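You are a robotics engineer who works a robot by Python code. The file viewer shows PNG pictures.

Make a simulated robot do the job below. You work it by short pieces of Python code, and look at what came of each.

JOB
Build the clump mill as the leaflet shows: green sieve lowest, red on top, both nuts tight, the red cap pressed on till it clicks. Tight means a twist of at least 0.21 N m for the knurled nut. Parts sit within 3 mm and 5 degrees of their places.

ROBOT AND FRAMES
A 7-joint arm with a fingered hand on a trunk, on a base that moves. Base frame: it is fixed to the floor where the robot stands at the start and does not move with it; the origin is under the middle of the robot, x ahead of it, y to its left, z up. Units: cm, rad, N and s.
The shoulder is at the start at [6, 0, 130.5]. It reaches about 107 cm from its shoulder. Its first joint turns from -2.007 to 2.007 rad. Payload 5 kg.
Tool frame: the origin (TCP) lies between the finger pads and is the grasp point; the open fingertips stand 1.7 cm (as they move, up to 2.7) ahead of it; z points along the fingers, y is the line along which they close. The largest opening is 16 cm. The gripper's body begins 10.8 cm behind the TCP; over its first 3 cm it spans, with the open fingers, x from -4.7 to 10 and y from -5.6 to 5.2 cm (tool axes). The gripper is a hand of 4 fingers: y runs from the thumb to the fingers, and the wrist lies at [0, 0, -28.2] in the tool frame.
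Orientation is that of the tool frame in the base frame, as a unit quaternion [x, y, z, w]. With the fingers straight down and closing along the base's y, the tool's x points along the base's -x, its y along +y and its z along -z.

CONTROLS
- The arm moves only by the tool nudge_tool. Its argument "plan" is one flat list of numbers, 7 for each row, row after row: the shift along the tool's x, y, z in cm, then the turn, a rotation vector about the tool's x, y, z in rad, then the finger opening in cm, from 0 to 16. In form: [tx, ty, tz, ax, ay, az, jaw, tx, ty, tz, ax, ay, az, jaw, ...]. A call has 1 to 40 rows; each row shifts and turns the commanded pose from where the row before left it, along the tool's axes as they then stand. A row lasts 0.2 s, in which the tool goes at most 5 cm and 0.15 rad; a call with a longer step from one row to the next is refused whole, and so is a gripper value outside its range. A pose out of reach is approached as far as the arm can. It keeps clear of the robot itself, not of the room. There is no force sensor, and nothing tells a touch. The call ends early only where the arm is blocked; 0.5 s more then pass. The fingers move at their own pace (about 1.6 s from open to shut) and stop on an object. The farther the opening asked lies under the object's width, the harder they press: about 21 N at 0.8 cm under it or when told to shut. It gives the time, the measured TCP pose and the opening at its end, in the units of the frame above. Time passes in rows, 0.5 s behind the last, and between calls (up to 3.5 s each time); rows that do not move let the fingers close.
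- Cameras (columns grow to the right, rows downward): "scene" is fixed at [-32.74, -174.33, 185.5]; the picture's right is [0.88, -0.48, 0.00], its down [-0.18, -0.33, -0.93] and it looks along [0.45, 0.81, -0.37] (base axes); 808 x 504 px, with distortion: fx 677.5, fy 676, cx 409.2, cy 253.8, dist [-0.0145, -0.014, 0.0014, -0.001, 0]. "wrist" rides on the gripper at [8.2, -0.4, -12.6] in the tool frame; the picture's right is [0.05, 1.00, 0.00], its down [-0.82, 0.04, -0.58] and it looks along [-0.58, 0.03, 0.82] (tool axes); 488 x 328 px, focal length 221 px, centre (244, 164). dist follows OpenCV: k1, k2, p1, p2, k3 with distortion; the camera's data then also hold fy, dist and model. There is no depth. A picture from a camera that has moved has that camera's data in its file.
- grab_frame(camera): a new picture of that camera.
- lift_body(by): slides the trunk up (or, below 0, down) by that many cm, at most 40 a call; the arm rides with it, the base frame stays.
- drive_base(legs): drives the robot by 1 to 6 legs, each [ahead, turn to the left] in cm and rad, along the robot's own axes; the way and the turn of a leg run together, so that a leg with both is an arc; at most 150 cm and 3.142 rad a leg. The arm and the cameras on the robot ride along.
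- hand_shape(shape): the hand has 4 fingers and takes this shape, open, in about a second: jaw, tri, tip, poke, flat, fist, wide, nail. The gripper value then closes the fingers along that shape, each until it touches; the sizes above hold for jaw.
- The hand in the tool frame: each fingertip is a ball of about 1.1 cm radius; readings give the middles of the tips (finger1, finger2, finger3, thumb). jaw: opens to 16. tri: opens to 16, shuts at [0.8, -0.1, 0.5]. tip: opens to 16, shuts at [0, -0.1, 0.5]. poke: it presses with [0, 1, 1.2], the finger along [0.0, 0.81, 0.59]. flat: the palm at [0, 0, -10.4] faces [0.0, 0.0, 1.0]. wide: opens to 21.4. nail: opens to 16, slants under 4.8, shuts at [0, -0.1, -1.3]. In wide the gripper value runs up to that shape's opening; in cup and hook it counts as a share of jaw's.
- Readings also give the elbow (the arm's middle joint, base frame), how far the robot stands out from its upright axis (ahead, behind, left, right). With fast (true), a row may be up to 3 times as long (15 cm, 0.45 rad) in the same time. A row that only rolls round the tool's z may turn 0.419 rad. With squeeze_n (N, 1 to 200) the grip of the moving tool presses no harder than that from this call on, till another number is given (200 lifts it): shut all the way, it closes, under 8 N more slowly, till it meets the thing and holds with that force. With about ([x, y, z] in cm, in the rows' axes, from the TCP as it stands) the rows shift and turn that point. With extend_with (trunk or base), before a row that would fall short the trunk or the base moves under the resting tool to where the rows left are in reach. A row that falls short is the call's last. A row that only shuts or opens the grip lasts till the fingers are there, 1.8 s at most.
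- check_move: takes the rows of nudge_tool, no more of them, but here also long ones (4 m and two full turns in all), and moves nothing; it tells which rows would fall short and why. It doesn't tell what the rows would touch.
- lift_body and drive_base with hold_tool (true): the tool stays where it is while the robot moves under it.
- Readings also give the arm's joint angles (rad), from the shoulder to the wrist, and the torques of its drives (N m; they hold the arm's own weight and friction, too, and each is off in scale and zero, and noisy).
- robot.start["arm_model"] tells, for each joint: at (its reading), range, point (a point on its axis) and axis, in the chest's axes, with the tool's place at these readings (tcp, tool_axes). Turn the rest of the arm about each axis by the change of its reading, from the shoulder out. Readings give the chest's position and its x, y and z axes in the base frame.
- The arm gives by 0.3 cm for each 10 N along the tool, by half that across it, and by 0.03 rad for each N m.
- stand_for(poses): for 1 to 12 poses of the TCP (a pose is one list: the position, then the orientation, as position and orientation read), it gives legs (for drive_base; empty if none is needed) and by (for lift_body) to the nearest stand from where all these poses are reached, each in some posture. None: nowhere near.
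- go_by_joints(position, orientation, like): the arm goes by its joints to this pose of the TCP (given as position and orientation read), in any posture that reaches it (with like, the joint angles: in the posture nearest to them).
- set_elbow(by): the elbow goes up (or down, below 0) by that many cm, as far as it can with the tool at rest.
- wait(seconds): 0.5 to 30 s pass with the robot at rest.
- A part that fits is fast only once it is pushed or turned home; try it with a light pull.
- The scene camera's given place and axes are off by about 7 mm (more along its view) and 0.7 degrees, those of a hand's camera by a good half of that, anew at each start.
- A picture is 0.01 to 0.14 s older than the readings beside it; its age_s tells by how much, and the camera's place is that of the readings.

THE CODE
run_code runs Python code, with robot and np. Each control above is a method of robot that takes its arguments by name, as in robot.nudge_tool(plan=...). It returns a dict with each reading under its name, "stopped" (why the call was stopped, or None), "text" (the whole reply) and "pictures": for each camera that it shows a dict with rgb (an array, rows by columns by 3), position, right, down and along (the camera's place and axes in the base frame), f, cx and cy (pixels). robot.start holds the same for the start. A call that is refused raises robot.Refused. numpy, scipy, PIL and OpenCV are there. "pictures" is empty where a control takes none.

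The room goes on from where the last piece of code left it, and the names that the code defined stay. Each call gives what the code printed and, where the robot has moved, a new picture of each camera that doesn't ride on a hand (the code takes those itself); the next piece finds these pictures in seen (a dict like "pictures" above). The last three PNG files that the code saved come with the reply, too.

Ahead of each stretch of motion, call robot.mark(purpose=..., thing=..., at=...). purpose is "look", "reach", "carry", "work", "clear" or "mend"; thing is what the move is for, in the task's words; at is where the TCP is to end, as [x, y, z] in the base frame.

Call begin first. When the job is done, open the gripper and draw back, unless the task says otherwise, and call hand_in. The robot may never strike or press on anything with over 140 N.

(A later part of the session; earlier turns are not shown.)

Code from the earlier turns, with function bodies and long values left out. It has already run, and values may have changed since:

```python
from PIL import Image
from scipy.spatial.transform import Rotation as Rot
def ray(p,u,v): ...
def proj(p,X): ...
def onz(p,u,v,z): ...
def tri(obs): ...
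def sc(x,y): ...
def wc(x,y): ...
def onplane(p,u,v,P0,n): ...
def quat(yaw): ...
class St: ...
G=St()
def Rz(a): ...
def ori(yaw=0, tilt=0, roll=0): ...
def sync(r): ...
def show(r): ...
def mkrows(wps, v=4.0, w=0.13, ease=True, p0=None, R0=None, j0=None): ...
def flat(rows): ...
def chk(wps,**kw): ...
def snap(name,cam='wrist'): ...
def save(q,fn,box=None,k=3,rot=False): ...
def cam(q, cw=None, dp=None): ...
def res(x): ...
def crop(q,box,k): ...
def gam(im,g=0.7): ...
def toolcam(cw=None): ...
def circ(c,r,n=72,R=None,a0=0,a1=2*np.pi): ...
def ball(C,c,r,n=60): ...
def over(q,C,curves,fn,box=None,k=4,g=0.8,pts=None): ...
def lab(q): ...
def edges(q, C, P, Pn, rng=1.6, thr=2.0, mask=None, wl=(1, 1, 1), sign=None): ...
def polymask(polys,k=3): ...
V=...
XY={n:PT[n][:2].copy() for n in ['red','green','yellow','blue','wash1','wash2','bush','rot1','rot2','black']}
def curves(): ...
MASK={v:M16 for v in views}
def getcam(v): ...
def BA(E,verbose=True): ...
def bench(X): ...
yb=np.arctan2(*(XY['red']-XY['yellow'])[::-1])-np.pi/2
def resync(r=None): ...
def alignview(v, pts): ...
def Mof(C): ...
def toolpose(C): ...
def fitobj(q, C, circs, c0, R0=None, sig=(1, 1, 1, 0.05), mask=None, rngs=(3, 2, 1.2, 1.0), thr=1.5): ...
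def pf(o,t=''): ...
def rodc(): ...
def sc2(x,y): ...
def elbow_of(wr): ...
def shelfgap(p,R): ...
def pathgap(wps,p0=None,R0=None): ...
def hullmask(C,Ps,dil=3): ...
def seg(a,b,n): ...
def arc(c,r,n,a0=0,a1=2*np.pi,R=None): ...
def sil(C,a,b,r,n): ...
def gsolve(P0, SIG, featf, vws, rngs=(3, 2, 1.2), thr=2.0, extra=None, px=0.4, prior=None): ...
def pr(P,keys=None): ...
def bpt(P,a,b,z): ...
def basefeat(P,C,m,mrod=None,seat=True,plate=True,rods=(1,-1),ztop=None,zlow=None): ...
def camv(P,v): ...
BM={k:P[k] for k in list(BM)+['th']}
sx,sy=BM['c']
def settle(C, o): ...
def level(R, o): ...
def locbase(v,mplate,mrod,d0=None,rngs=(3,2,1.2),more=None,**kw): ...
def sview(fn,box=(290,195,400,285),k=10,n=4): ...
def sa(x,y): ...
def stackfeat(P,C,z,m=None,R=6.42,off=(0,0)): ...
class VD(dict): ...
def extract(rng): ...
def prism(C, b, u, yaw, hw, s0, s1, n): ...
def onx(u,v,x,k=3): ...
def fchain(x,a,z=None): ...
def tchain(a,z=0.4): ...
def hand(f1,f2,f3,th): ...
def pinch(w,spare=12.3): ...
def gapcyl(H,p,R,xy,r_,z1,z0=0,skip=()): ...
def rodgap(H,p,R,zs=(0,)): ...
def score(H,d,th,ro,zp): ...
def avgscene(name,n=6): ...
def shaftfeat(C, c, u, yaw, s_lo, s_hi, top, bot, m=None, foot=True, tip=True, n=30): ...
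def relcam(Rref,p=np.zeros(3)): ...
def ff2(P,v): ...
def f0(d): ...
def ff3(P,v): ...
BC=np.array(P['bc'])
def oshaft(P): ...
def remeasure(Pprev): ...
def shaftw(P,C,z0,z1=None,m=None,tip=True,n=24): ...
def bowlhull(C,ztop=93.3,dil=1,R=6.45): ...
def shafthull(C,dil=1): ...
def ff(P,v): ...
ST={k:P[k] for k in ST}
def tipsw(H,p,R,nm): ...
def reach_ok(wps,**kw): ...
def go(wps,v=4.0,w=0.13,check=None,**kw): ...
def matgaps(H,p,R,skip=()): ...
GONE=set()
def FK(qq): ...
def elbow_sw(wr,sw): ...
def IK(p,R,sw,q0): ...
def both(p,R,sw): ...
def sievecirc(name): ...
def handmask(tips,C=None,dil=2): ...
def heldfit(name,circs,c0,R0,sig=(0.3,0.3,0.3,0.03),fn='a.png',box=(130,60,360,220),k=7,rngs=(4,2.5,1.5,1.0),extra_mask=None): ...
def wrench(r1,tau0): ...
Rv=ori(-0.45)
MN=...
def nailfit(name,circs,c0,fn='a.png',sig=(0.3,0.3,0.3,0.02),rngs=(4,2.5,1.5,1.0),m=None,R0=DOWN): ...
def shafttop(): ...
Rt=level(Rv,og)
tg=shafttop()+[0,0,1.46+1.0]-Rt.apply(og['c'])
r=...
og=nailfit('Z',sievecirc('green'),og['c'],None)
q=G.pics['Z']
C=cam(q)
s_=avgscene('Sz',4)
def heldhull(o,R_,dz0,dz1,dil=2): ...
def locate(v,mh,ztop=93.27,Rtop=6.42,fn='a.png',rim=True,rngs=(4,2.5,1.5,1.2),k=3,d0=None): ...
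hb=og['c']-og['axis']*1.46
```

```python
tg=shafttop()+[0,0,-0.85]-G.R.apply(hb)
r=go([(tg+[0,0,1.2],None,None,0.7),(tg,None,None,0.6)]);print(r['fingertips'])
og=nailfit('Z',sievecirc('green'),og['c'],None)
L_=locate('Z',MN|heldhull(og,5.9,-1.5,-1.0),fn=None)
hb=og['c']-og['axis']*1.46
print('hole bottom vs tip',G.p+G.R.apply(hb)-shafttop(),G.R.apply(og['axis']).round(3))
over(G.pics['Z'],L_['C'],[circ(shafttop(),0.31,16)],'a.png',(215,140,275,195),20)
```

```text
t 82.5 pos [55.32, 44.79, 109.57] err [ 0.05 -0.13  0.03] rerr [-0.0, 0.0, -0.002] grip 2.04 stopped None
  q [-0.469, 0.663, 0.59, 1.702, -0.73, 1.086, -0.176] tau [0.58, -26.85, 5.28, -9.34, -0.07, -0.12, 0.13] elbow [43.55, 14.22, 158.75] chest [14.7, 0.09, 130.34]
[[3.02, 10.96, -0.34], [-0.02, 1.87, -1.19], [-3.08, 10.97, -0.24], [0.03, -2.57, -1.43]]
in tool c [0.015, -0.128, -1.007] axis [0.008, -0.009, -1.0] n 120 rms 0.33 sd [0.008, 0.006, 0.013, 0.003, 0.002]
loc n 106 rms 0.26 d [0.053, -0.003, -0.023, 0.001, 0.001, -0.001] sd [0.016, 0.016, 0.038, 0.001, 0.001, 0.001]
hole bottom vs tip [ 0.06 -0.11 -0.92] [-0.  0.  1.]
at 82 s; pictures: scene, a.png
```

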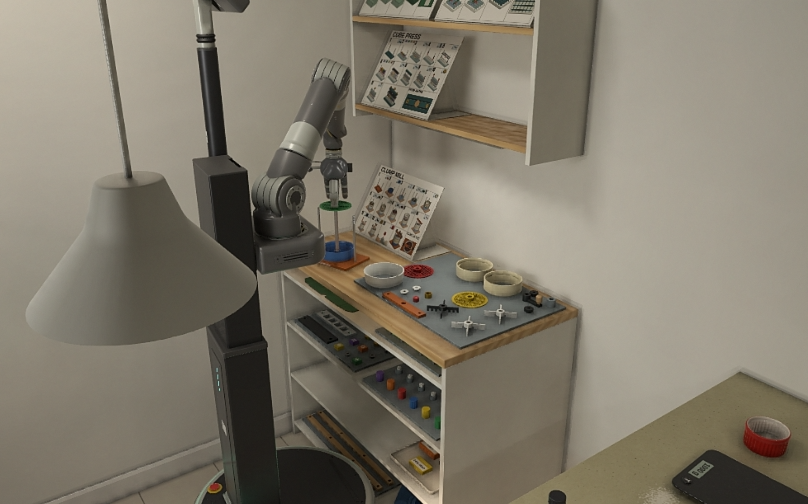

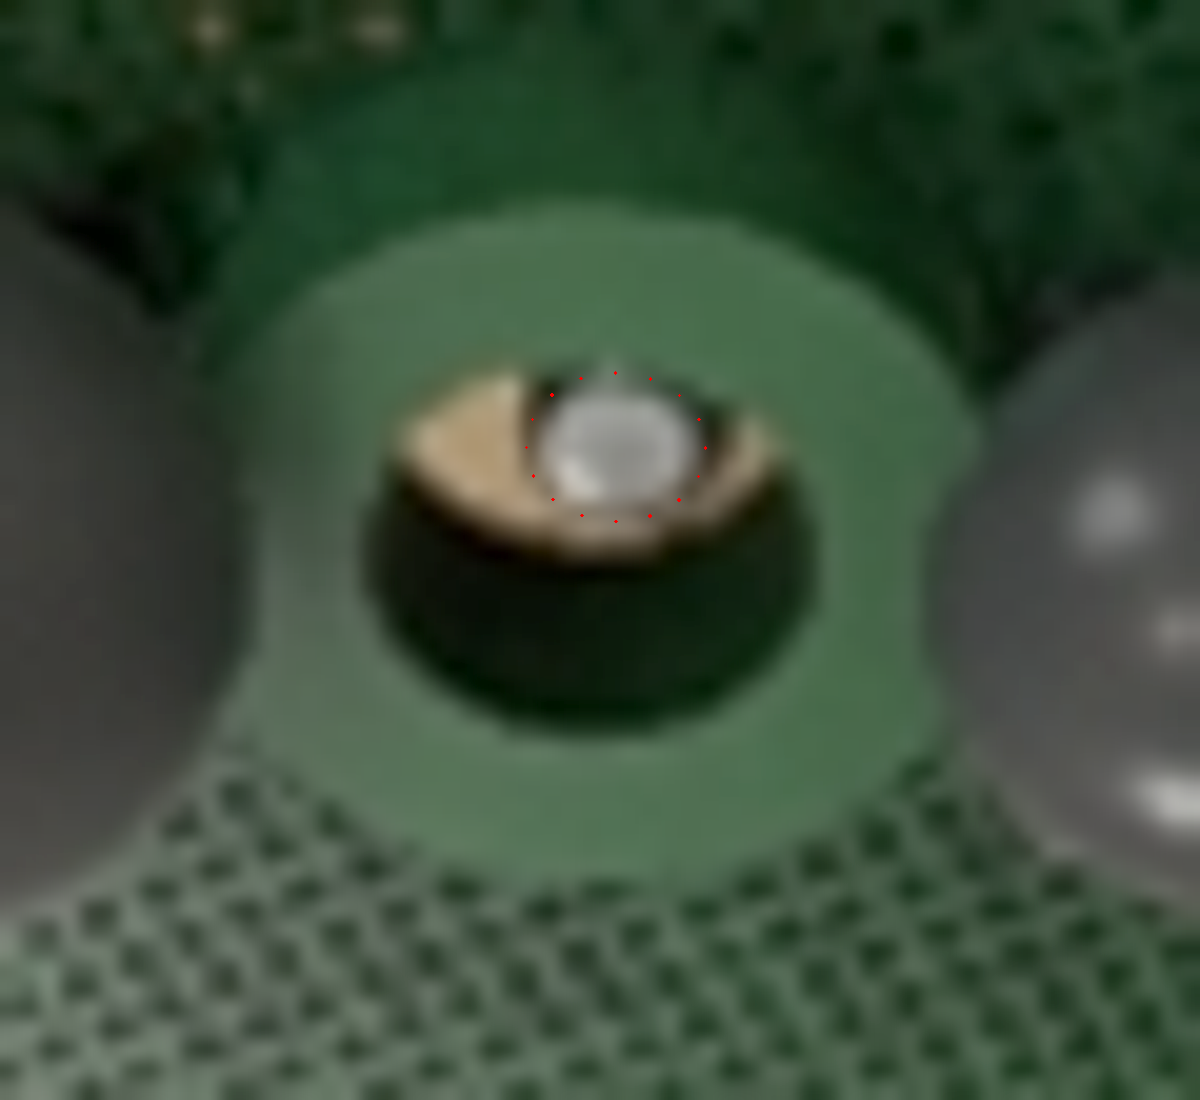

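```python
tg=shafttop()+[0,0,-0.92]-G.R.apply(hb)
r=go([(tg,None,None),(tg+[0,0,-0.6],None,None,0.3),(tg+[0,0,-2.2],None,None,0.8)]);print(r['fingertips'])
og=nailfit('Z',sievecirc('green'),og['c'],'a.png')
L_=locate('Z',MN|heldhull(og,5.9,-1.5,-1.0),fn=None)
hb=og['c']-og['axis']*1.46
print('hole bottom vs tip',G.p+G.R.apply(hb)-shafttop(),G.R.apply(og['axis']).round(3))
```

```text
t 83.7 pos [55.32, 45.0, 107.41] err [0.04 0.08 0.14] rerr [-0.003, 0.002, -0.002] grip 2.04 stopped None
  q [-0.485, 0.696, 0.572, 1.705, -0.738, 1.044, -0.145] tau [0.88, -28.33, 5.58, -9.13, -0.12, 0.07, 0.19] elbow [44.0, 14.87, 158.15] chest [14.72, 0.11, 130.34]
[[3.02, 10.96, -0.34], [-0.02, 1.87, -1.19], [-3.08, 10.97, -0.24], [0.03, -2.57, -1.43]]
in tool c [0.015, -0.135, -1.006] axis [0.008, -0.013, -1.0] n 111 rms 0.4 sd [0.008, 0.007, 0.014, 0.003, 0.002]
loc n 104 rms 0.26 d [0.013, -0.167, -0.093, 0.0, -0.001, -0.0] sd [0.012, 0.013, 0.041, 0.001, 0.001, 0.001]
hole bottom vs tip [ 0.01  0.05 -3.12] [-0. -0.  1.]
at 84 s; pictures: scene, a.png
```

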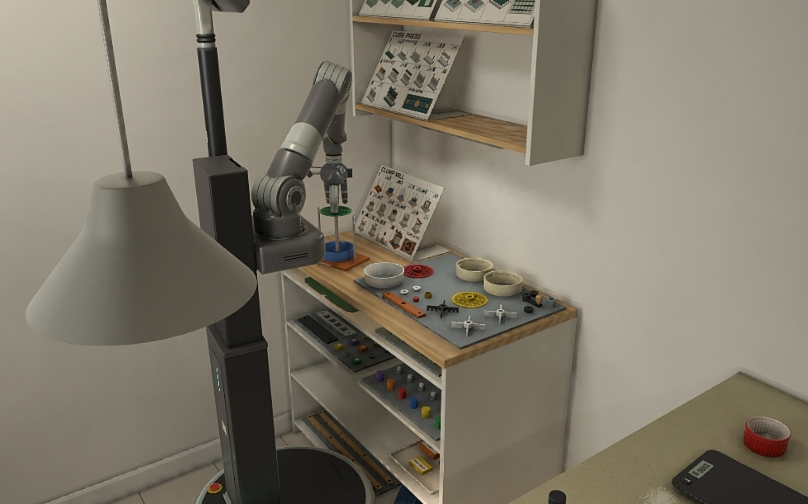

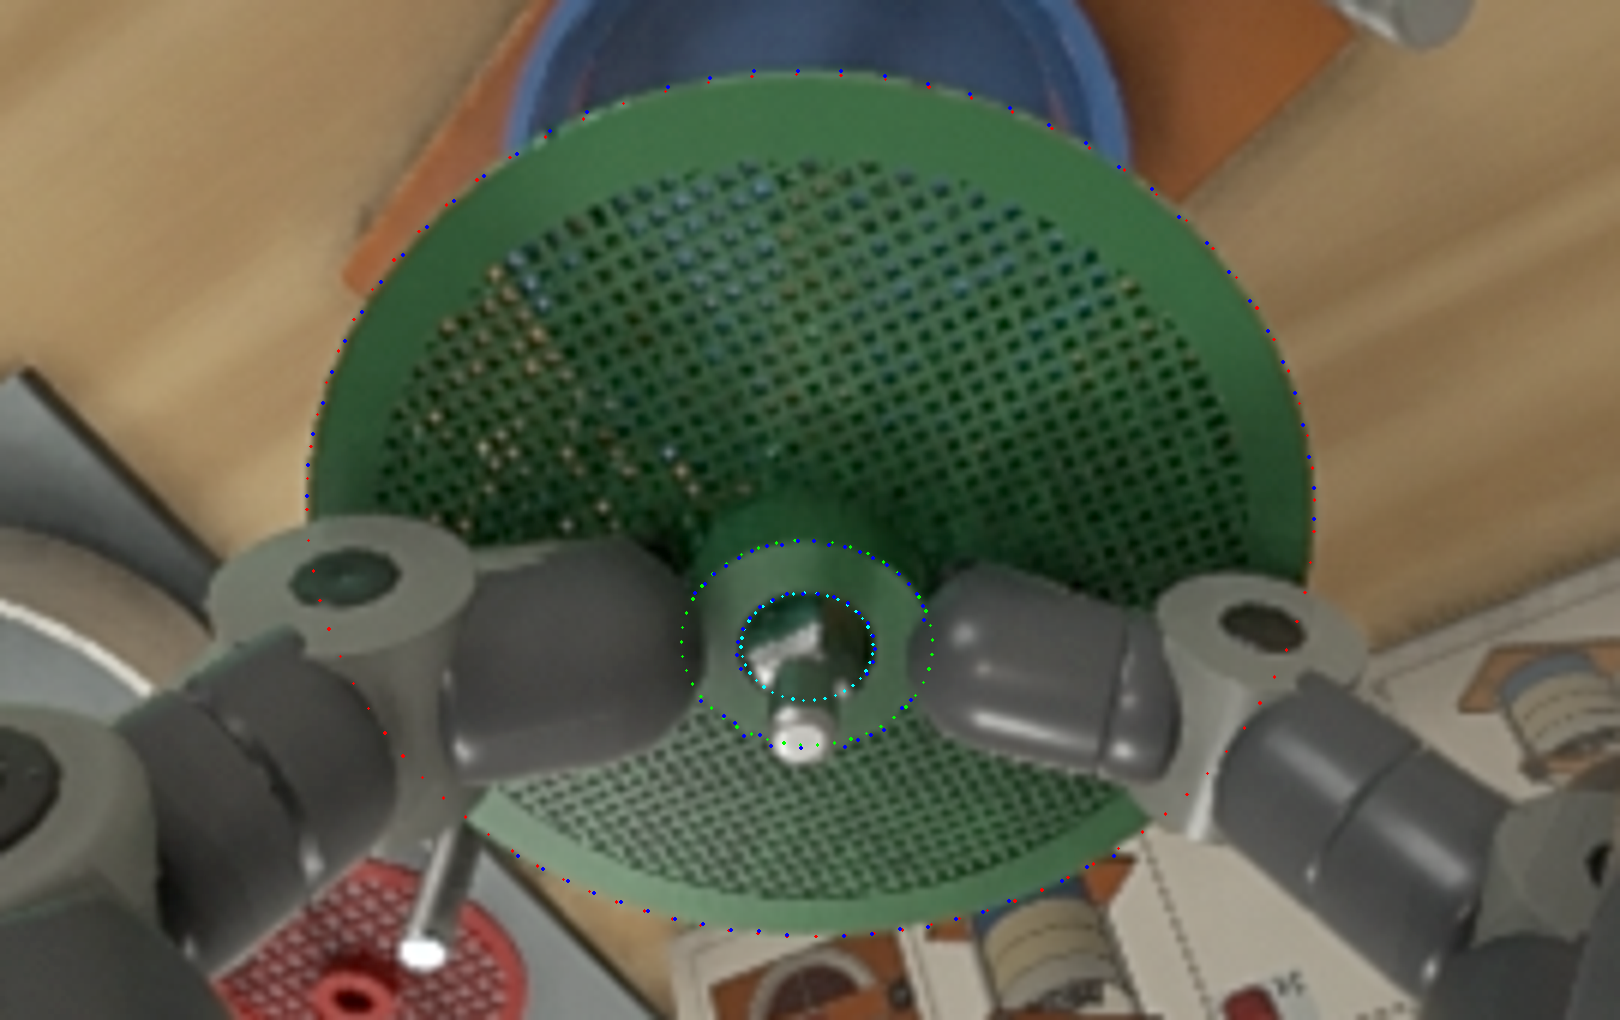

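```python
tg=np.array([*(0.5*(BC+ST['c'])),0])-G.R.apply(hb);tg[2]=100.0
r=go([(tg+[0,0,1],None,None,1.7),(tg,None,None,0.6)]);print(r['fingertips'])
og=nailfit('Z',sievecirc('green'),og['c'],None)
L_=locate('Z',MN|heldhull(og,5.9,-1.5,-1.0),fn='b.png')
hb=og['c']-og['axis']*1.46
print('hole bottom vs bowl',G.p+G.R.apply(hb)-[*BC,0],G.R.apply(og['axis']).round(3))
```

```text
t 85.3 pos [55.45, 45.04, 100.14] err [0.19 0.09 0.14] rerr [-0.002, 0.001, -0.0] grip 2.04 stopped None
  q [-0.527, 0.815, 0.511, 1.71, -0.768, 0.901, -0.054] tau [1.79, -29.66, 5.53, -7.72, -0.08, -0.06, 0.11] elbow [46.25, 17.2, 154.47] chest [14.71, 0.11, 130.34]
[[3.02, 10.96, -0.34], [-0.02, 1.87, -1.19], [-3.08, 10.97, -0.24], [0.03, -2.57, -1.43]]
in tool c [0.027, -0.132, -0.992] axis [0.008, -0.013, -1.0] n 94 rms 0.36 sd [0.007, 0.007, 0.015, 0.003, 0.003]
loc n 104 rms 0.22 d [-0.014, -0.047, -0.079, 0.001, -0.002, 0.001] sd [0.008, 0.009, 0.018, 0.001, 0.001, 0.001]
hole bottom vs bowl [ 0.1   0.02 99.56] [-0. -0.  1.]
at 85 s; pictures: scene, b.png
```

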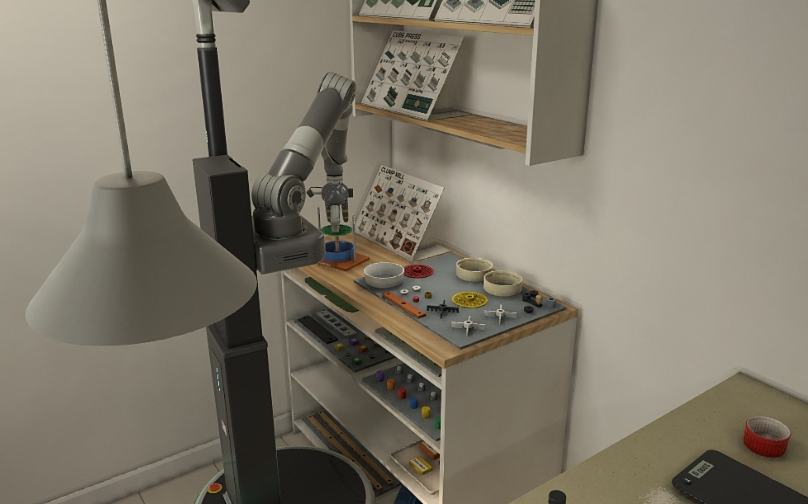

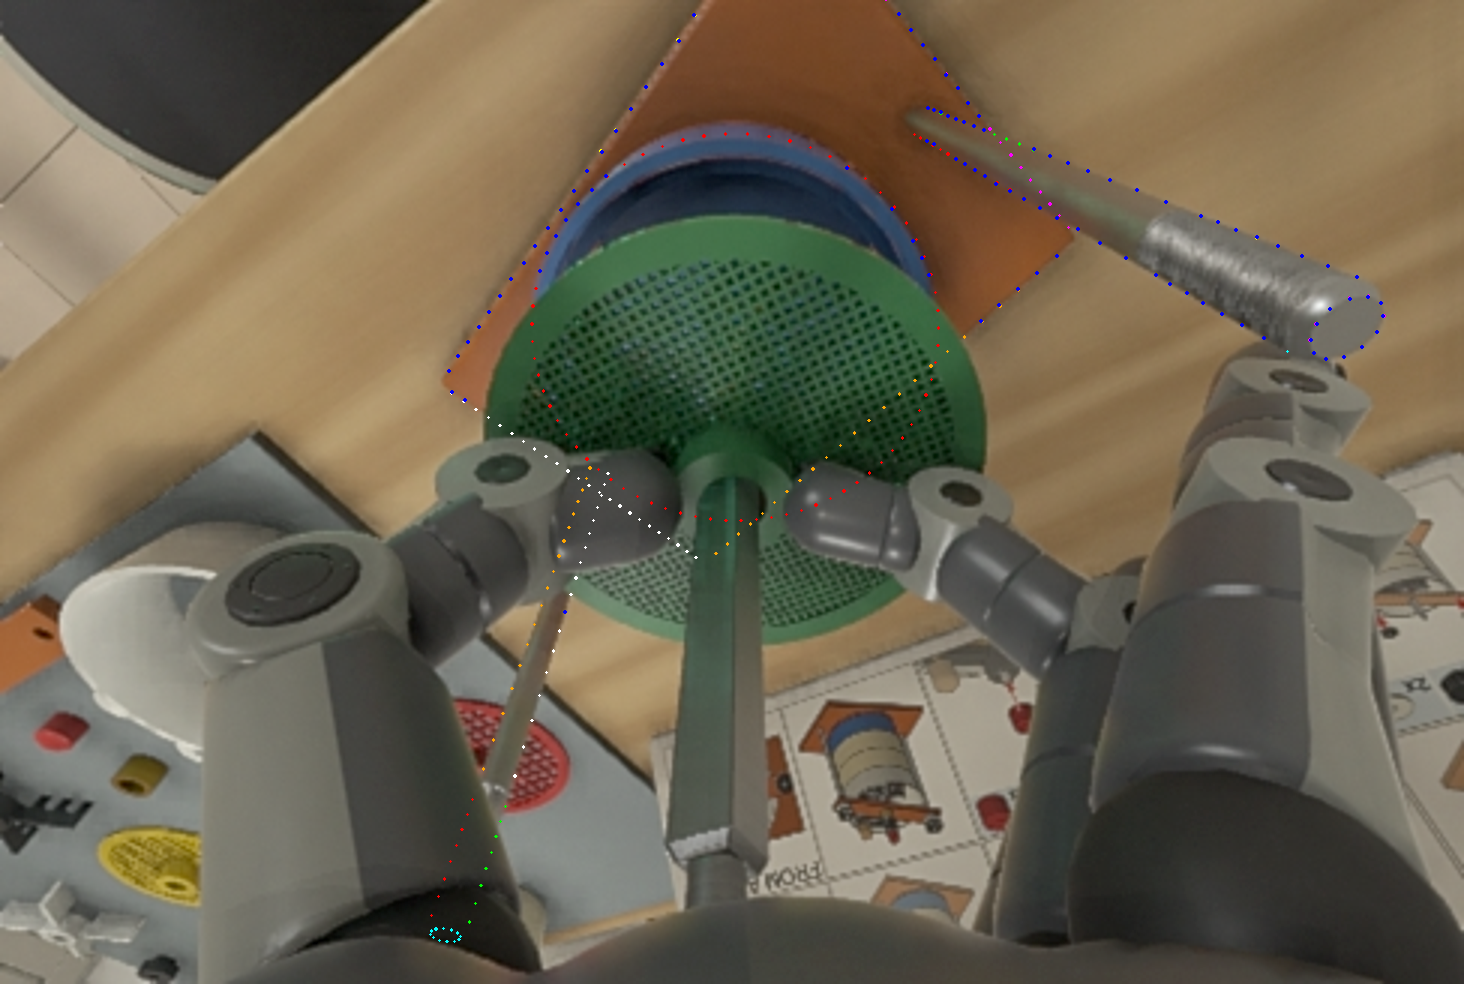

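```python
robot.mark(purpose='clear',thing='green sieve',at=[sx,sy,112])
r=go([(G.p+[-0.07,0,0],None,4.4)],hold=3);print(r['fingertips'])
q=snap('A2');mh=handmask(q['tips'])|MN
L_=locate('A2',mh,fn=None)
o=fitobj(q,L_['C'],sievecirc('green')[:1],[*BC,93.6],mask=mh|shafthull(L_['C']),sig=(0.2,0.2,0.5,0.03),rngs=(3,2,1.2));pf(o)
over(q,L_['C'],[circ([*BC,93.27],6.42)]+o['curves'],'a.png',(150,20,350,200),8,pts=o['pts']);sview('s.png',(305,205,375,280),14)
```

```text
t 87.3 pos [55.33, 44.96, 100.15] err [ 0.05 -0.04  0.12] rerr [-0.003, -0.0, -0.002] grip 4.15 stopped None
  q [-0.529, 0.815, 0.511, 1.714, -0.768, 0.897, -0.051] tau [0.33, -28.64, 5.33, -7.64, -0.09, -0.02, 0.01] elbow [46.09, 17.05, 154.46] chest [14.72, 0.1, 130.34]
[[3.05, 12.57, -1.52], [0.05, 3.21, -1.07], [-2.97, 12.31, -1.41], [-0.06, -3.49, -1.43]]
loc n 122 rms 0.23 d [-0.151, -0.06, -0.012, -0.001, 0.002, -0.001] sd [0.01, 0.01, 0.018, 0.001, 0.001, 0.001]
 c [55.232, 44.791, 93.61] axis [0.01, 0.01, 1.0] n 62 rms 0.22 sd [0.011, 0.016, 0.029, 0.007, 0.006]
at 87 s; pictures: scene, a.png, s.png
```

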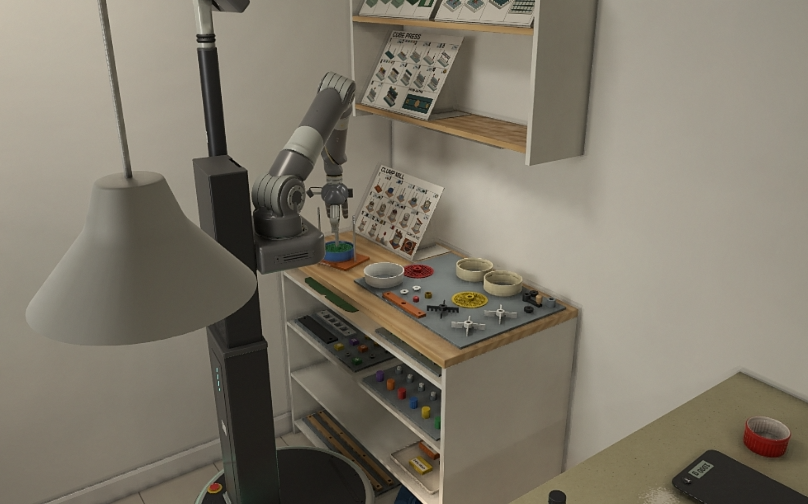

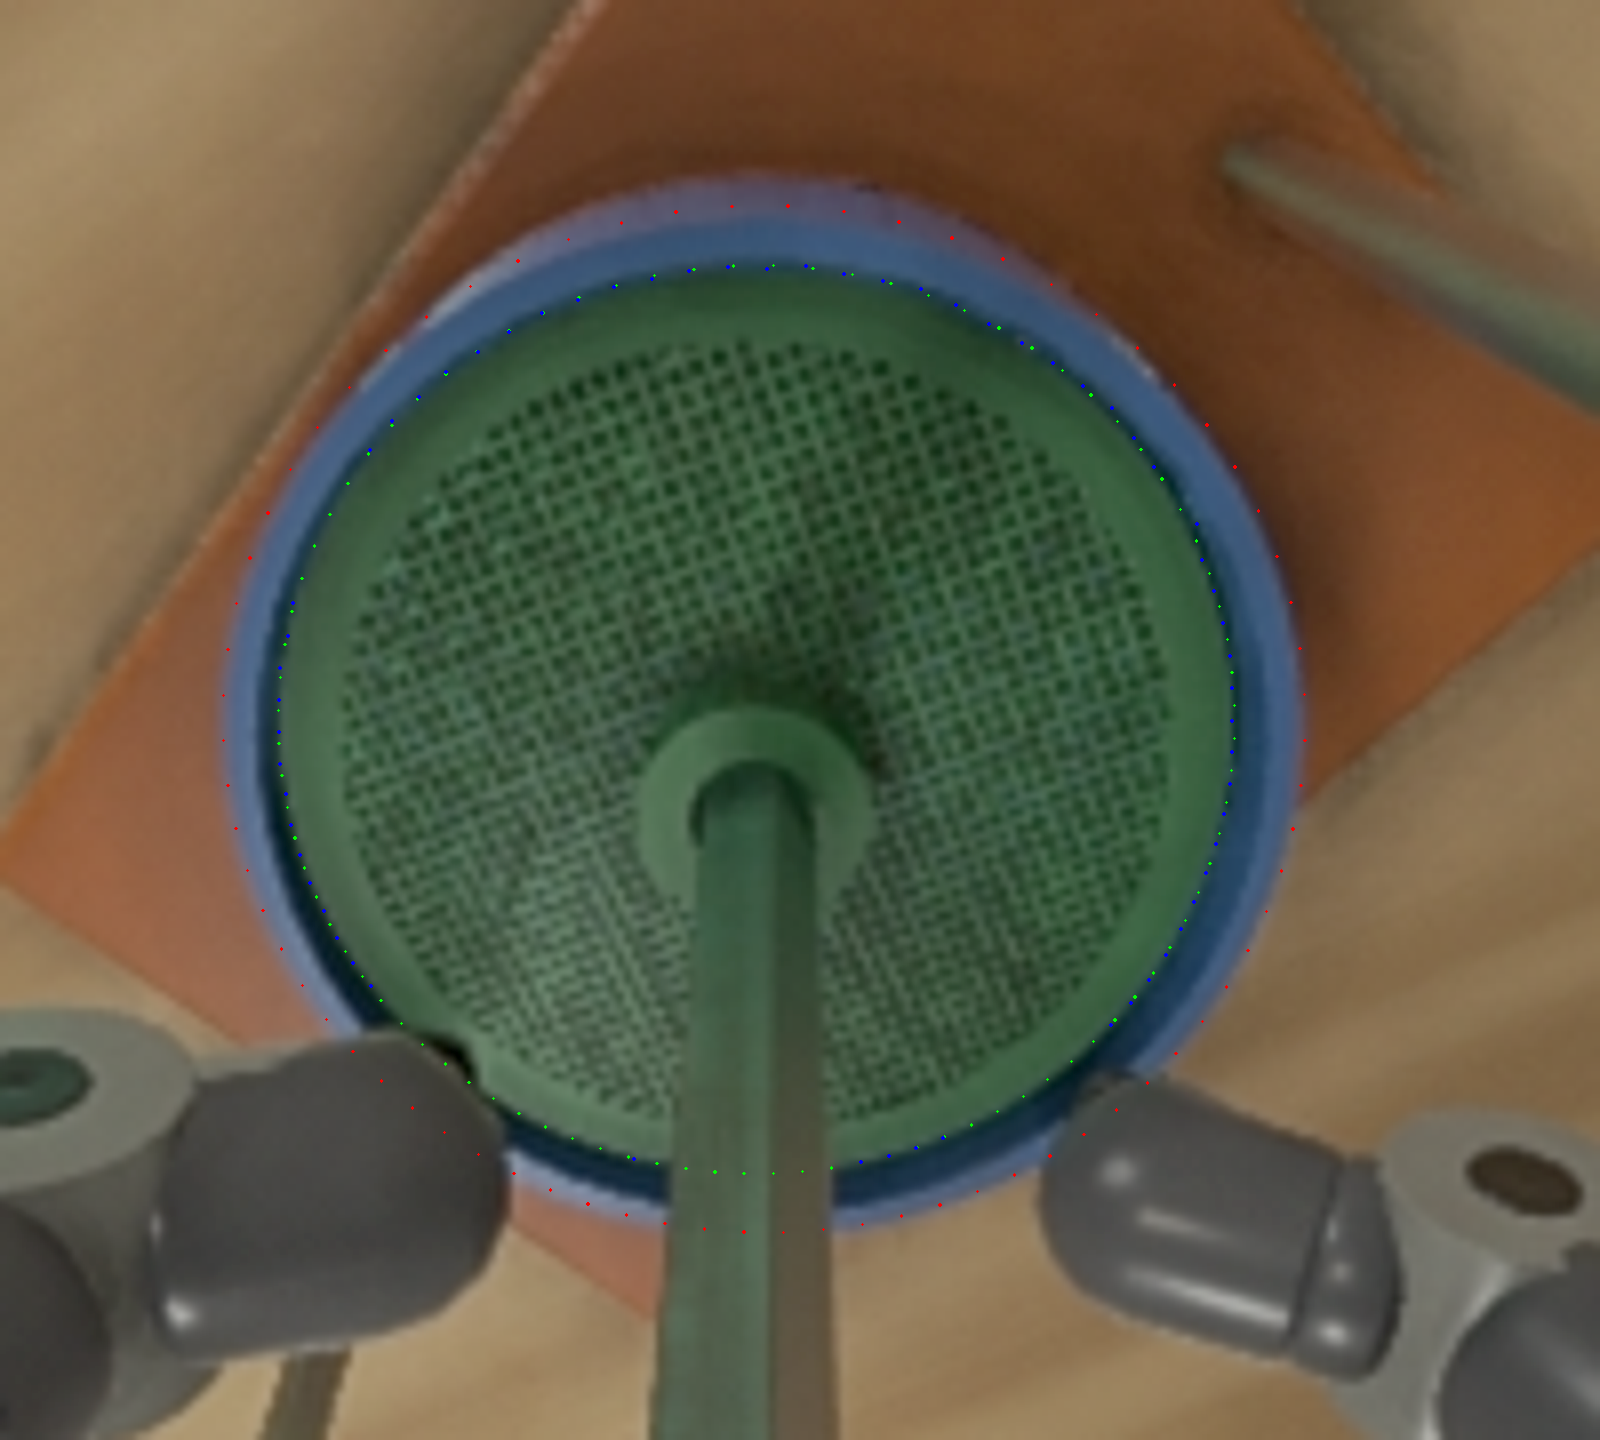

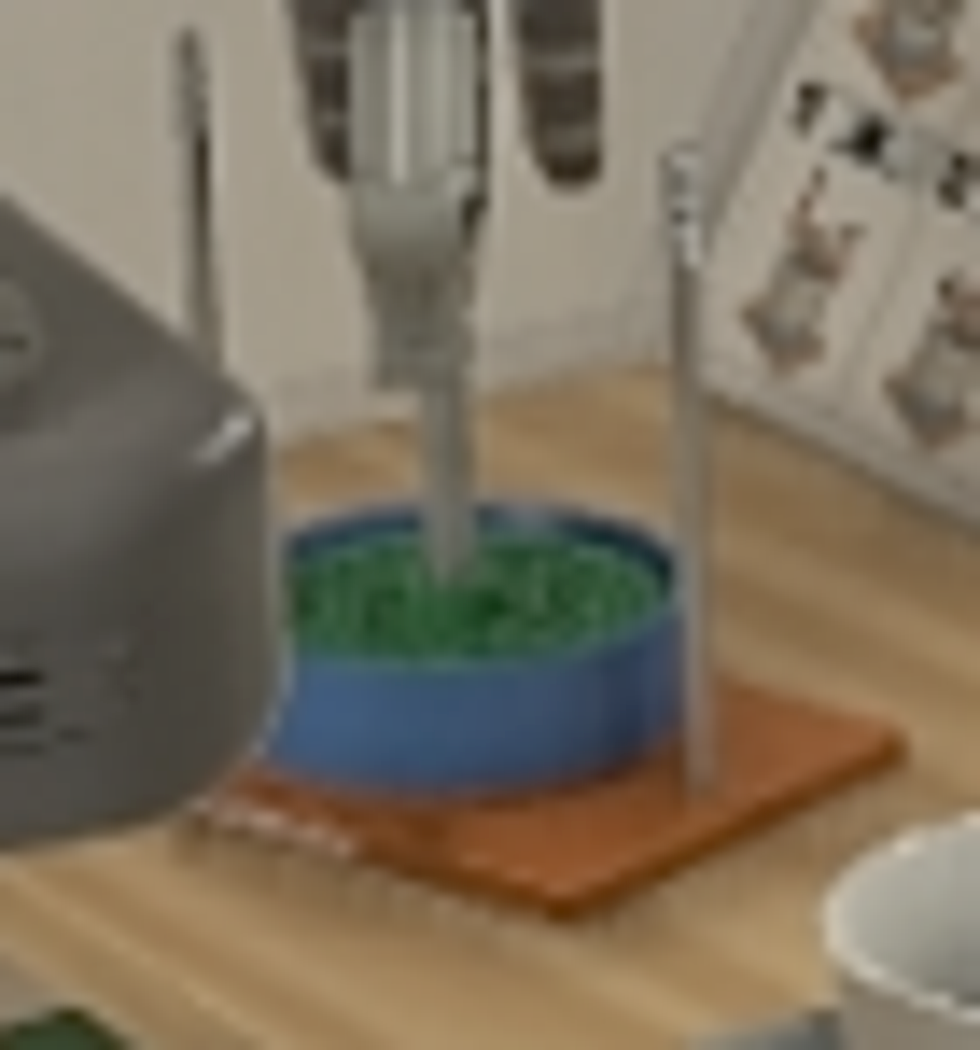

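```python
def prism3(C,b,yaw,hw,s0,s1,n,u=(0,0,1)):
    u=np.array(u,float)/np.linalg.norm(u);R=Rot.align_vectors([u],[[0,0,1]])[0]
    cs_=[R.apply([hw*2**.5*np.cos(yaw+np.pi/4+k*np.pi/2),hw*2**.5*np.sin(yaw+np.pi/4+k*np.pi/2),0]) for k in range(4)]
    w=b-C.get('p0',C['position']);w[2]=0;far=np.argmax([c@w for c in cs_])
    return [seg(b+cs_[i]+u*s0,b+cs_[i]+u*s1,n) for i in range(4) if i!=far]
def shaftyaw(v,C,z0,z1,sy0,box=(200,90,290,300),k=6):
    def ff(P,v): return C,[(a,b,None,None) for a,b in prism3(C,np.array([*P['c'],100.]),P['sy'],P['hw'],z0-100,z1-100,24,[*P['lean'],1])]
    P=gsolve(dict(c=ST['c'],sy=sy0,hw=0.49,lean=np.zeros(2)),dict(c=0.08,sy=0.2,hw=0.02,lean=0.004),ff,[v],rngs=(2.5,1.5,1.2),thr=1.0);pr(P);print(P['_sd'])
    return P,over(G.pics[v],C,[f[0] for f in ff(P,v)[1]],None,box,k,pts=P['_pts'][v])
P,im1=shaftyaw('A2',L_['C'],95,108.3,1.70);ST['sy']=P['sy']
RM=dict(dz=0.3,L=5.2,t=0.2,hq=0.56)
def rotorfeat(P,c,R,m=None,ends=True,hub=True,hole=True,sg=True):
    # c: hub top centre, R: rotor frame (z up, blades along x and y)
    F=[]
    for k in range(4):
        Rk=R*Rz(k*np.pi/2);T=lambda a,b,z:c+Rk.apply([a,b,z])
        for s_ in(1,-1): F.append((*seg(T(1.9,s_*P['t'],-P['dz']),T(P['L']-0.25,s_*P['t'],-P['dz']),10),(-1,0,0,T(3.5,0,-P['dz'])) if sg else None,m))
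        if ends: F.append((*seg(T(P['L'],-0.08,-P['dz']),T(P['L'],0.08,-P['dz']),2),(-1,0,0,c) if sg else None,m))
        if hole: F.append((*seg(T(P['hq'],-0.35,0),T(P['hq'],0.35,0),4),(1,0,0,c) if sg else None,m))
    if hub: F.append((*arc(c,1.3,28,R=R),(-1,0,0,c) if sg else None,m))
    return F
def ff(P,v):
    C=getcam(v);F=rotorfeat(P,np.array([*P['c1'],P['z']]),Rz(P['y1']),MASK[v])
    if v!='B': F+=rotorfeat(P,np.array([*P['c2'],P['z']]),Rz(P['y2']),MASK[v])
    return C,F
P=gsolve(dict(RM,c1=XY['rot1'],c2=XY['rot2'],z=V['ro_z'],y1=yb+np.pi/4,y2=yb+np.pi/4),dict(dz=0.2,L=0.3,t=0.05,hq=0.05,c1=0.1,c2=0.1,z=0.05,y1=0.05,y2=0.05),ff,['W0','A','B'],rngs=(2.5,1.5,1.0));pr(P)
RM={k:P[k] for k in RM};PR=P
C,F=ff(P,'B');im2=over(G.pics['B'],C,[f[0] for f in F],None,(20,20,135,110),10,pts=P['_pts']['B'])
im=Image.new('RGB',(1700,1260));im.paste(im1,(0,0));im.paste(im2,(545,0));im.save('a.png')
```

```text
n 68 rms 0.31 {'c': [55.233, 44.838], 'sy': 1.705, 'hw': 0.49, 'lean': [0.002, 0.004]}
{'c': array([0.07, 0.03]), 'sy': 0.00964191789333584, 'hw': 0.005210166389276718, 'lean': array([0., 0.])}
n 642 rms 0.19 {'dz': 0.3022, 'L': 5.012, 't': 0.233, 'hq': 0.511, 'c1': [67.76, -25.627], 'c2': [80.635, -23.925], 'z': 90.894, 'y1': 0.917, 'y2': 0.918}
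at 87 s; pictures: a.png
```

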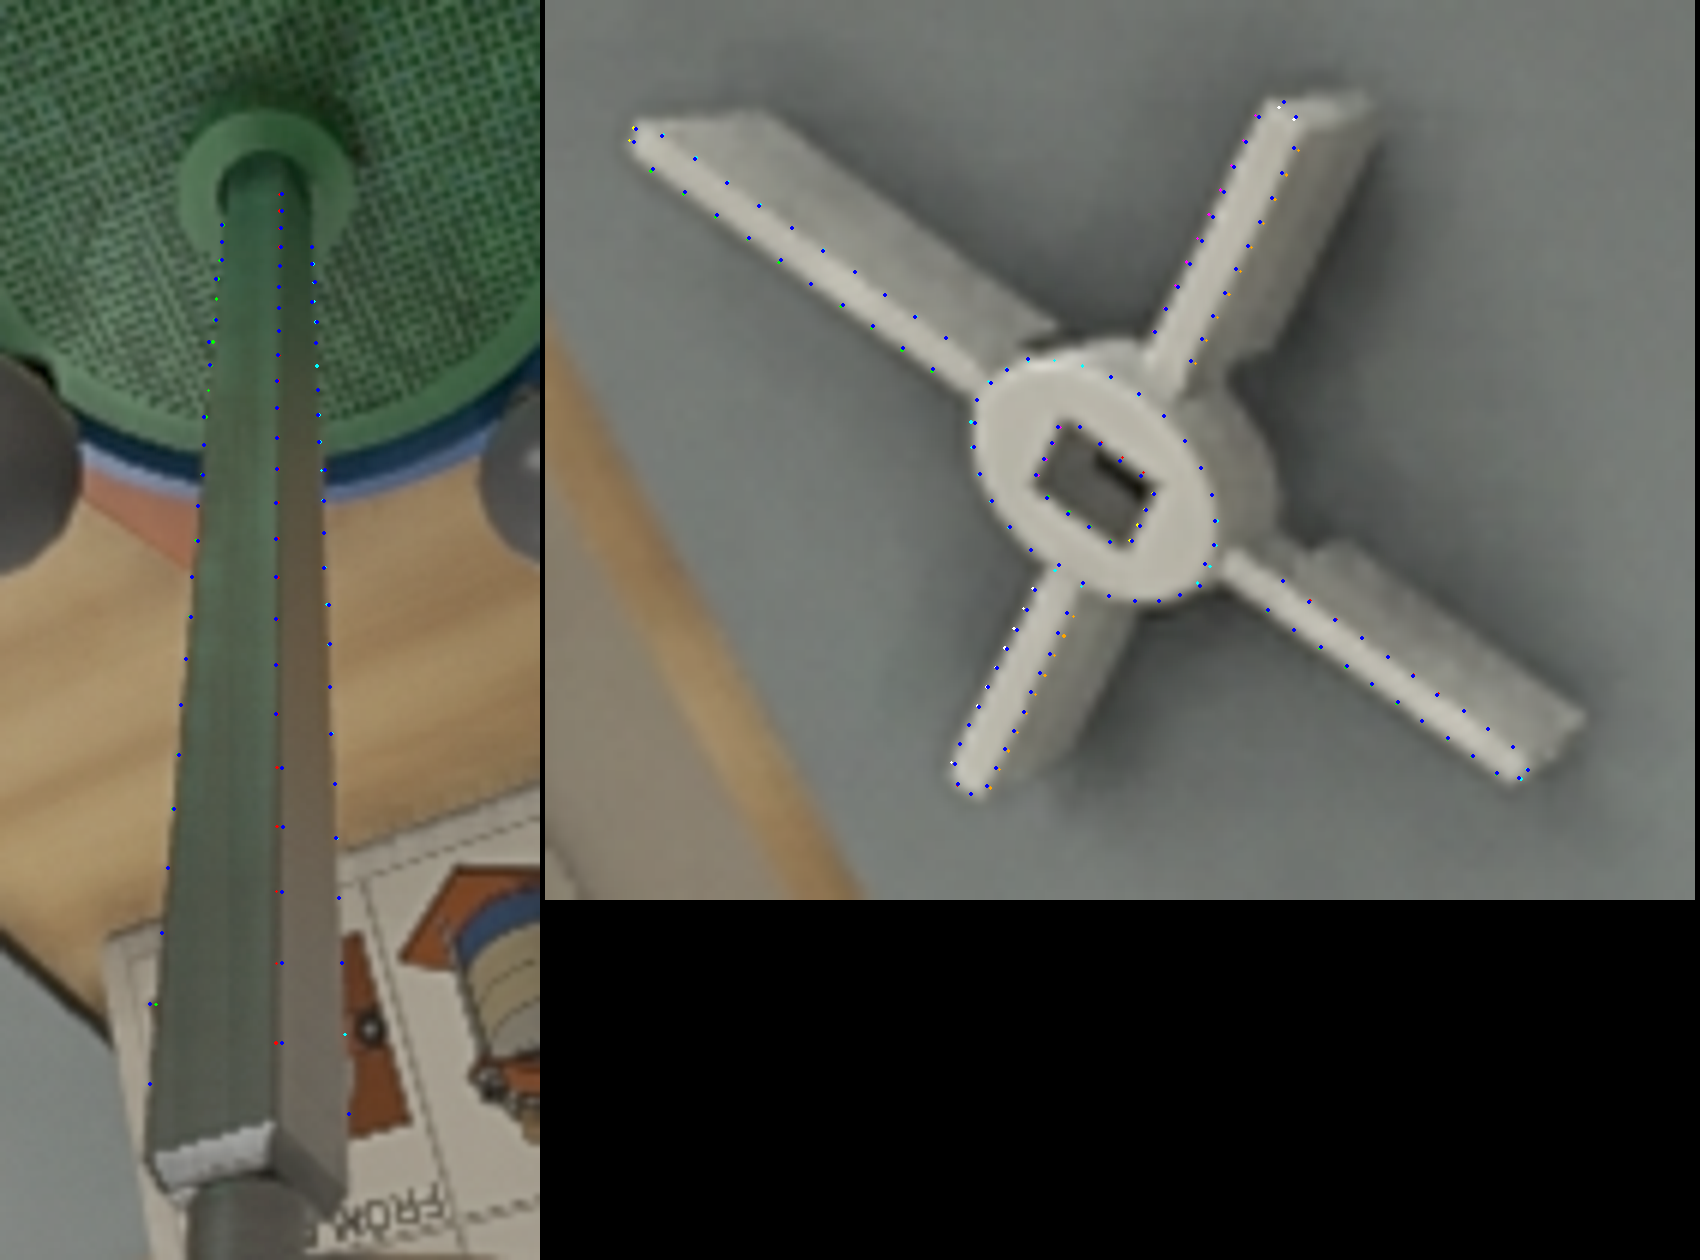

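```python
import inspect
print(list(G.pics.keys()))
q=snap('now')
from PIL import Image
Image.fromarray(q['rgb']).resize((1464,984),Image.LANCZOS).save('a.png')
sview('b.png',box=(280,150,560,330),k=5)
show(G.last); print(G.last['fingertips'])
```

```text
['W0', 'S0', 'A', 'S1', 'B', 'C', 'L1', 'D', 'Sa', 'E', 'F', 'G', 'H', 'I', 'J', 'J2', 'K', 'M', 'N0', 'N', 'O', 'So', 'P', 'Sp', 'Q', 'R', 'Sr', 'T', 'U', 'V', 'W', 'X', 'Y', 'Z', 'Sz', 'A2']
t 87.3 pos [55.33, 44.96, 100.15] err [ 0.05 -0.05  0.12] rerr [-0.002, -0.002, -0.001] grip 4.15 stopped None
  q [-0.529, 0.815, 0.511, 1.714, -0.768, 0.897, -0.051] tau [0.33, -28.64, 5.33, -7.64, -0.09, -0.02, 0.01] elbow [46.09, 17.05, 154.46] chest [14.72, 0.1, 130.34]
[[3.05, 12.57, -1.52], [0.05, 3.21, -1.07], [-2.97, 12.31, -1.41], [-0.06, -3.49, -1.43]]
at 87 s; pictures: a.png, b.png
```

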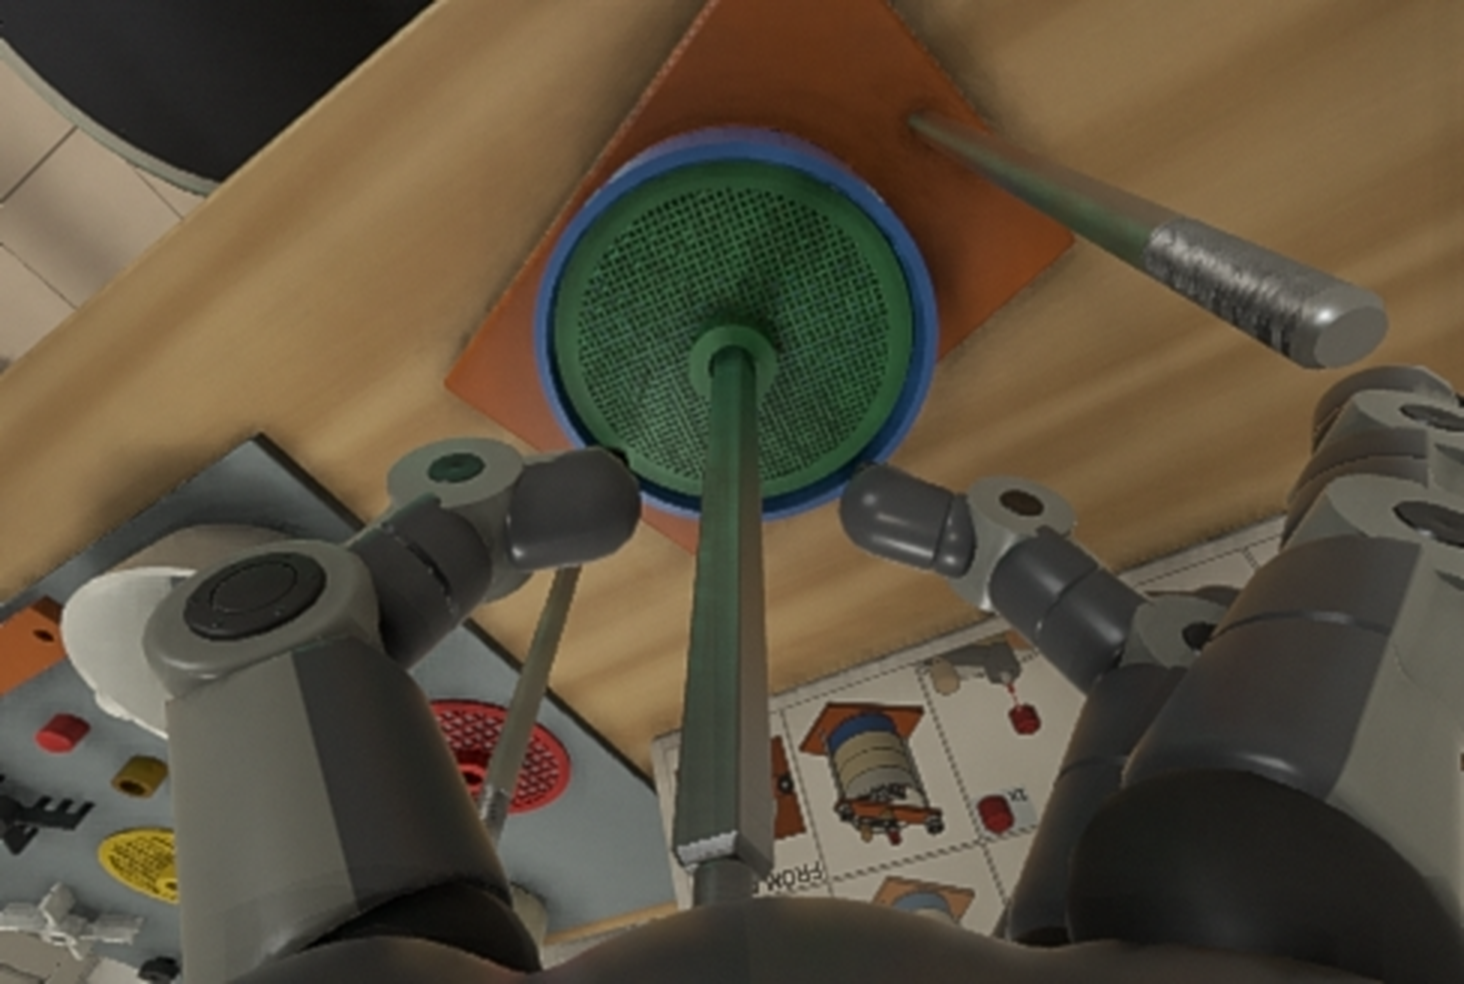

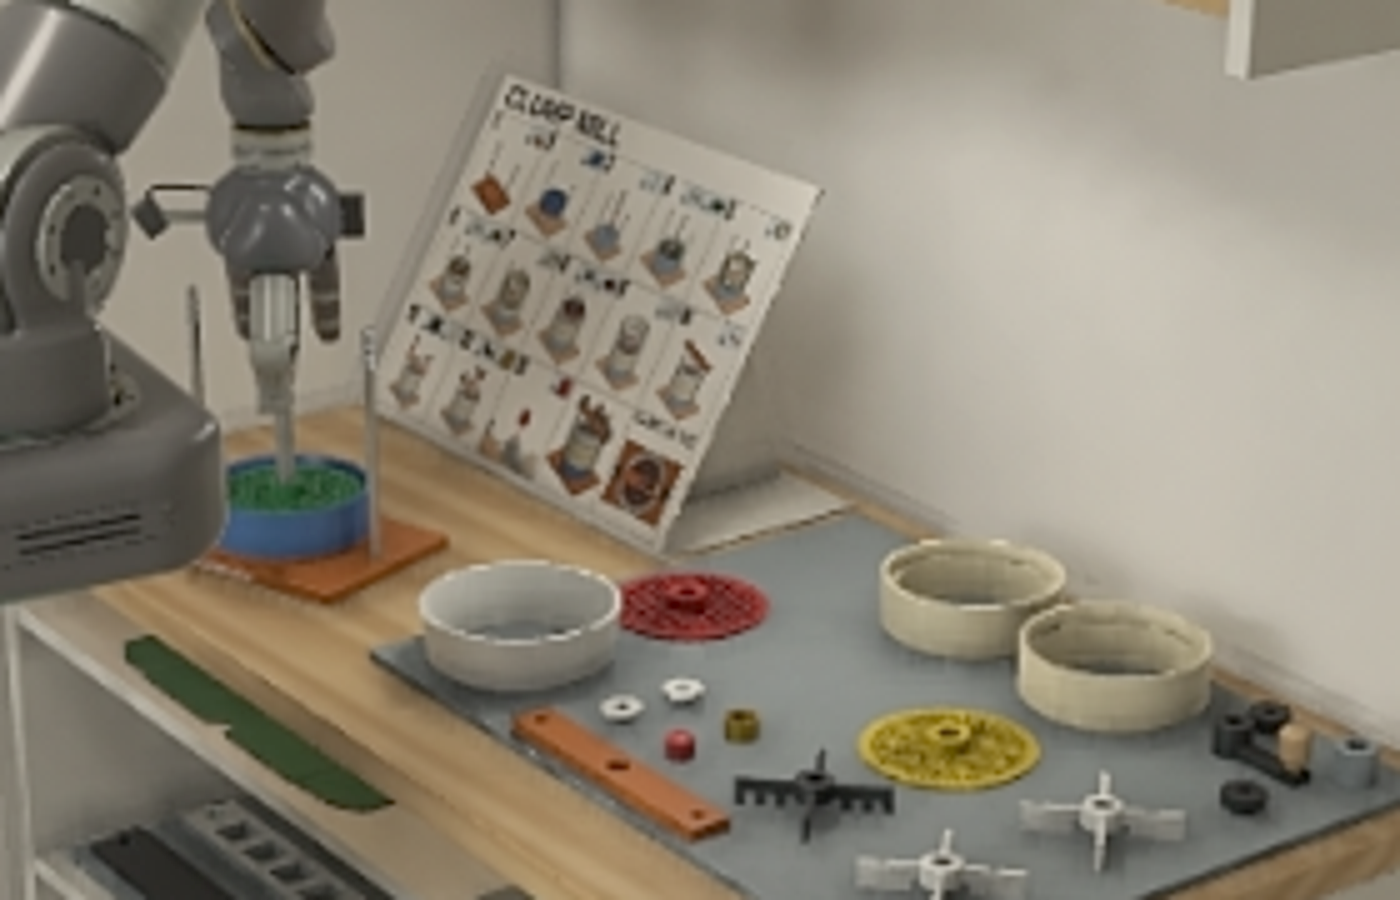

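```python
ims=[]
for v in G.pics:
    q=G.pics[v]
    if 'dist' in q or 'tcp' not in q: continue
    C=cam(q)
    for nm in ['rot1','rot2','black']:
        P=np.array([*XY[nm],90.]);d=(P-C['position'])@C['along']
        if d>3:
            uv=proj(C,P[None])[0]
            if 15<uv[0]<473 and 15<uv[1]<290: print(v,nm,uv.round(),round(d,1),end=' | ')
print()
def tile(v,nm,k=7):
    q=G.pics[v];C=cam(q);P=np.array([*XY[nm],90.]);uv=proj(C,P[None])[0];d=(P-C['position'])@C['along'];h=int(7.5/d*220)
    return gam(crop(q,(int(uv[0]-h),int(uv[1]-h),int(uv[0]+h),int(uv[1]+h)),1).resize((480,480),Image.BICUBIC),0.8)
W=Image.new('RGB',(1440,960))
for i,v in enumerate(['A','B']):
    for j,nm in enumerate(['rot1','rot2','black']): W.paste(tile(v,nm),(480*j,480*i))
W.save('a.png')
print(GONE)
for nm,yaw in[('rot2',0.132),('rot1',0.132),('rot1',-1.44),('rot1',-3.01)]:
    for sp in(12.3,10.3):
        print(nm,yaw,sp,matgaps(pinch(2.6,sp),[*XY[nm],90.85],ori(yaw),skip=(nm,)),shelfgap(np.array([*XY[nm],90.85]),ori(yaw)))
for v in ['W','X','Y','Z','H','I','J']: print(v,G.pics[v]['tips'])
```

```text
W0 rot1 [253. 185.] 50.9 | W0 rot2 [255. 223.] 58.3 | W0 black [310. 184.] 50.7 | A rot1 [257. 125.] 42.3 | A rot2 [259. 178.] 49.7 | A black [327. 124.] 42.2 | B rot1 [79. 66.] 26.1 | B rot2 [118. 158.] 33.5 | B black [191.  70.] 26.3 | Y rot2 [ 29. 252.] 26.2 | 
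set()
rot2 0.132 12.3 {'mat': (0.4, 'f2')} (np.float64(14.974360535695808), np.float64(65.52859369000718))
rot2 0.132 10.3 {'yellow': (0.5, 'f1'), 'mat': (0.4, 'f2')} (np.float64(14.974360535695808), np.float64(65.52859369000718))
rot1 0.132 12.3 {'black': (0.3, 'f1'), 'mat': (0.4, 'f2')} (np.float64(21.54276879878251), np.float64(54.79174568232196))
rot1 0.132 10.3 {'black': (-1.2, 'f1'), 'mat': (0.4, 'f2')} (np.float64(21.54276879878251), np.float64(54.79174568232196))
rot1 -1.44 12.3 {'rot2': (0.3, 'f1'), 'mat': (0.4, 'f2')} (np.float64(21.54276879878251), np.float64(54.79174568232196))
rot1 -1.44 10.3 {'rot2': (-1.2, 'f1'), 'mat': (0.4, 'f2')} (np.float64(21.54276879878251), np.float64(54.79174568232196))
rot1 -3.01 12.3 {'mat': (0.4, 'f2')} (np.float64(21.54276879878251), np.float64(54.79174568232196))
rot1 -3.01 10.3 {'mat': (0.4, 'f2')} (np.float64(21.54276879878251), np.float64(54.79174568232196))
W [[3.05, 12.45, -1.48], [0.0, 3.01, -1.18], [-3.01, 12.22, -1.1], [0.01, -3.85, -0.93]]
X [[3.04, 12.16, -1.18], [-0.04, 2.19, -1.19], [-2.98, 11.98, -1.08], [0.03, -2.57, -1.43]]
Y [[3.02, 10.96, -0.34], [0.0, 2.01, -1.26], [-3.08, 10.97, -0.24], [0.03, -2.57, -1.43]]
Z [[3.02, 10.96, -0.34], [-0.02, 1.87, -1.19], [-3.08, 10.97, -0.24], [0.03, -2.57, -1.43]]
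H [[3.01, 6.49, 0.62], [0.05, 7.2, 0.58], [-3.06, 6.47, 0.55], [-0.01, -7.4, 0.38]]
I [[3.06, 6.38, 0.57], [0.05, 7.2, 0.58], [-3.06, 6.47, 0.55], [-0.01, -7.4, 0.38]]
J [[2.97, 8.6, 0.63], [0.05, 8.56, 0.62], [-2.98, 8.64, 0.58], [0.01, -8.78, 0.38]]
at 87 s; pictures: a.png
```

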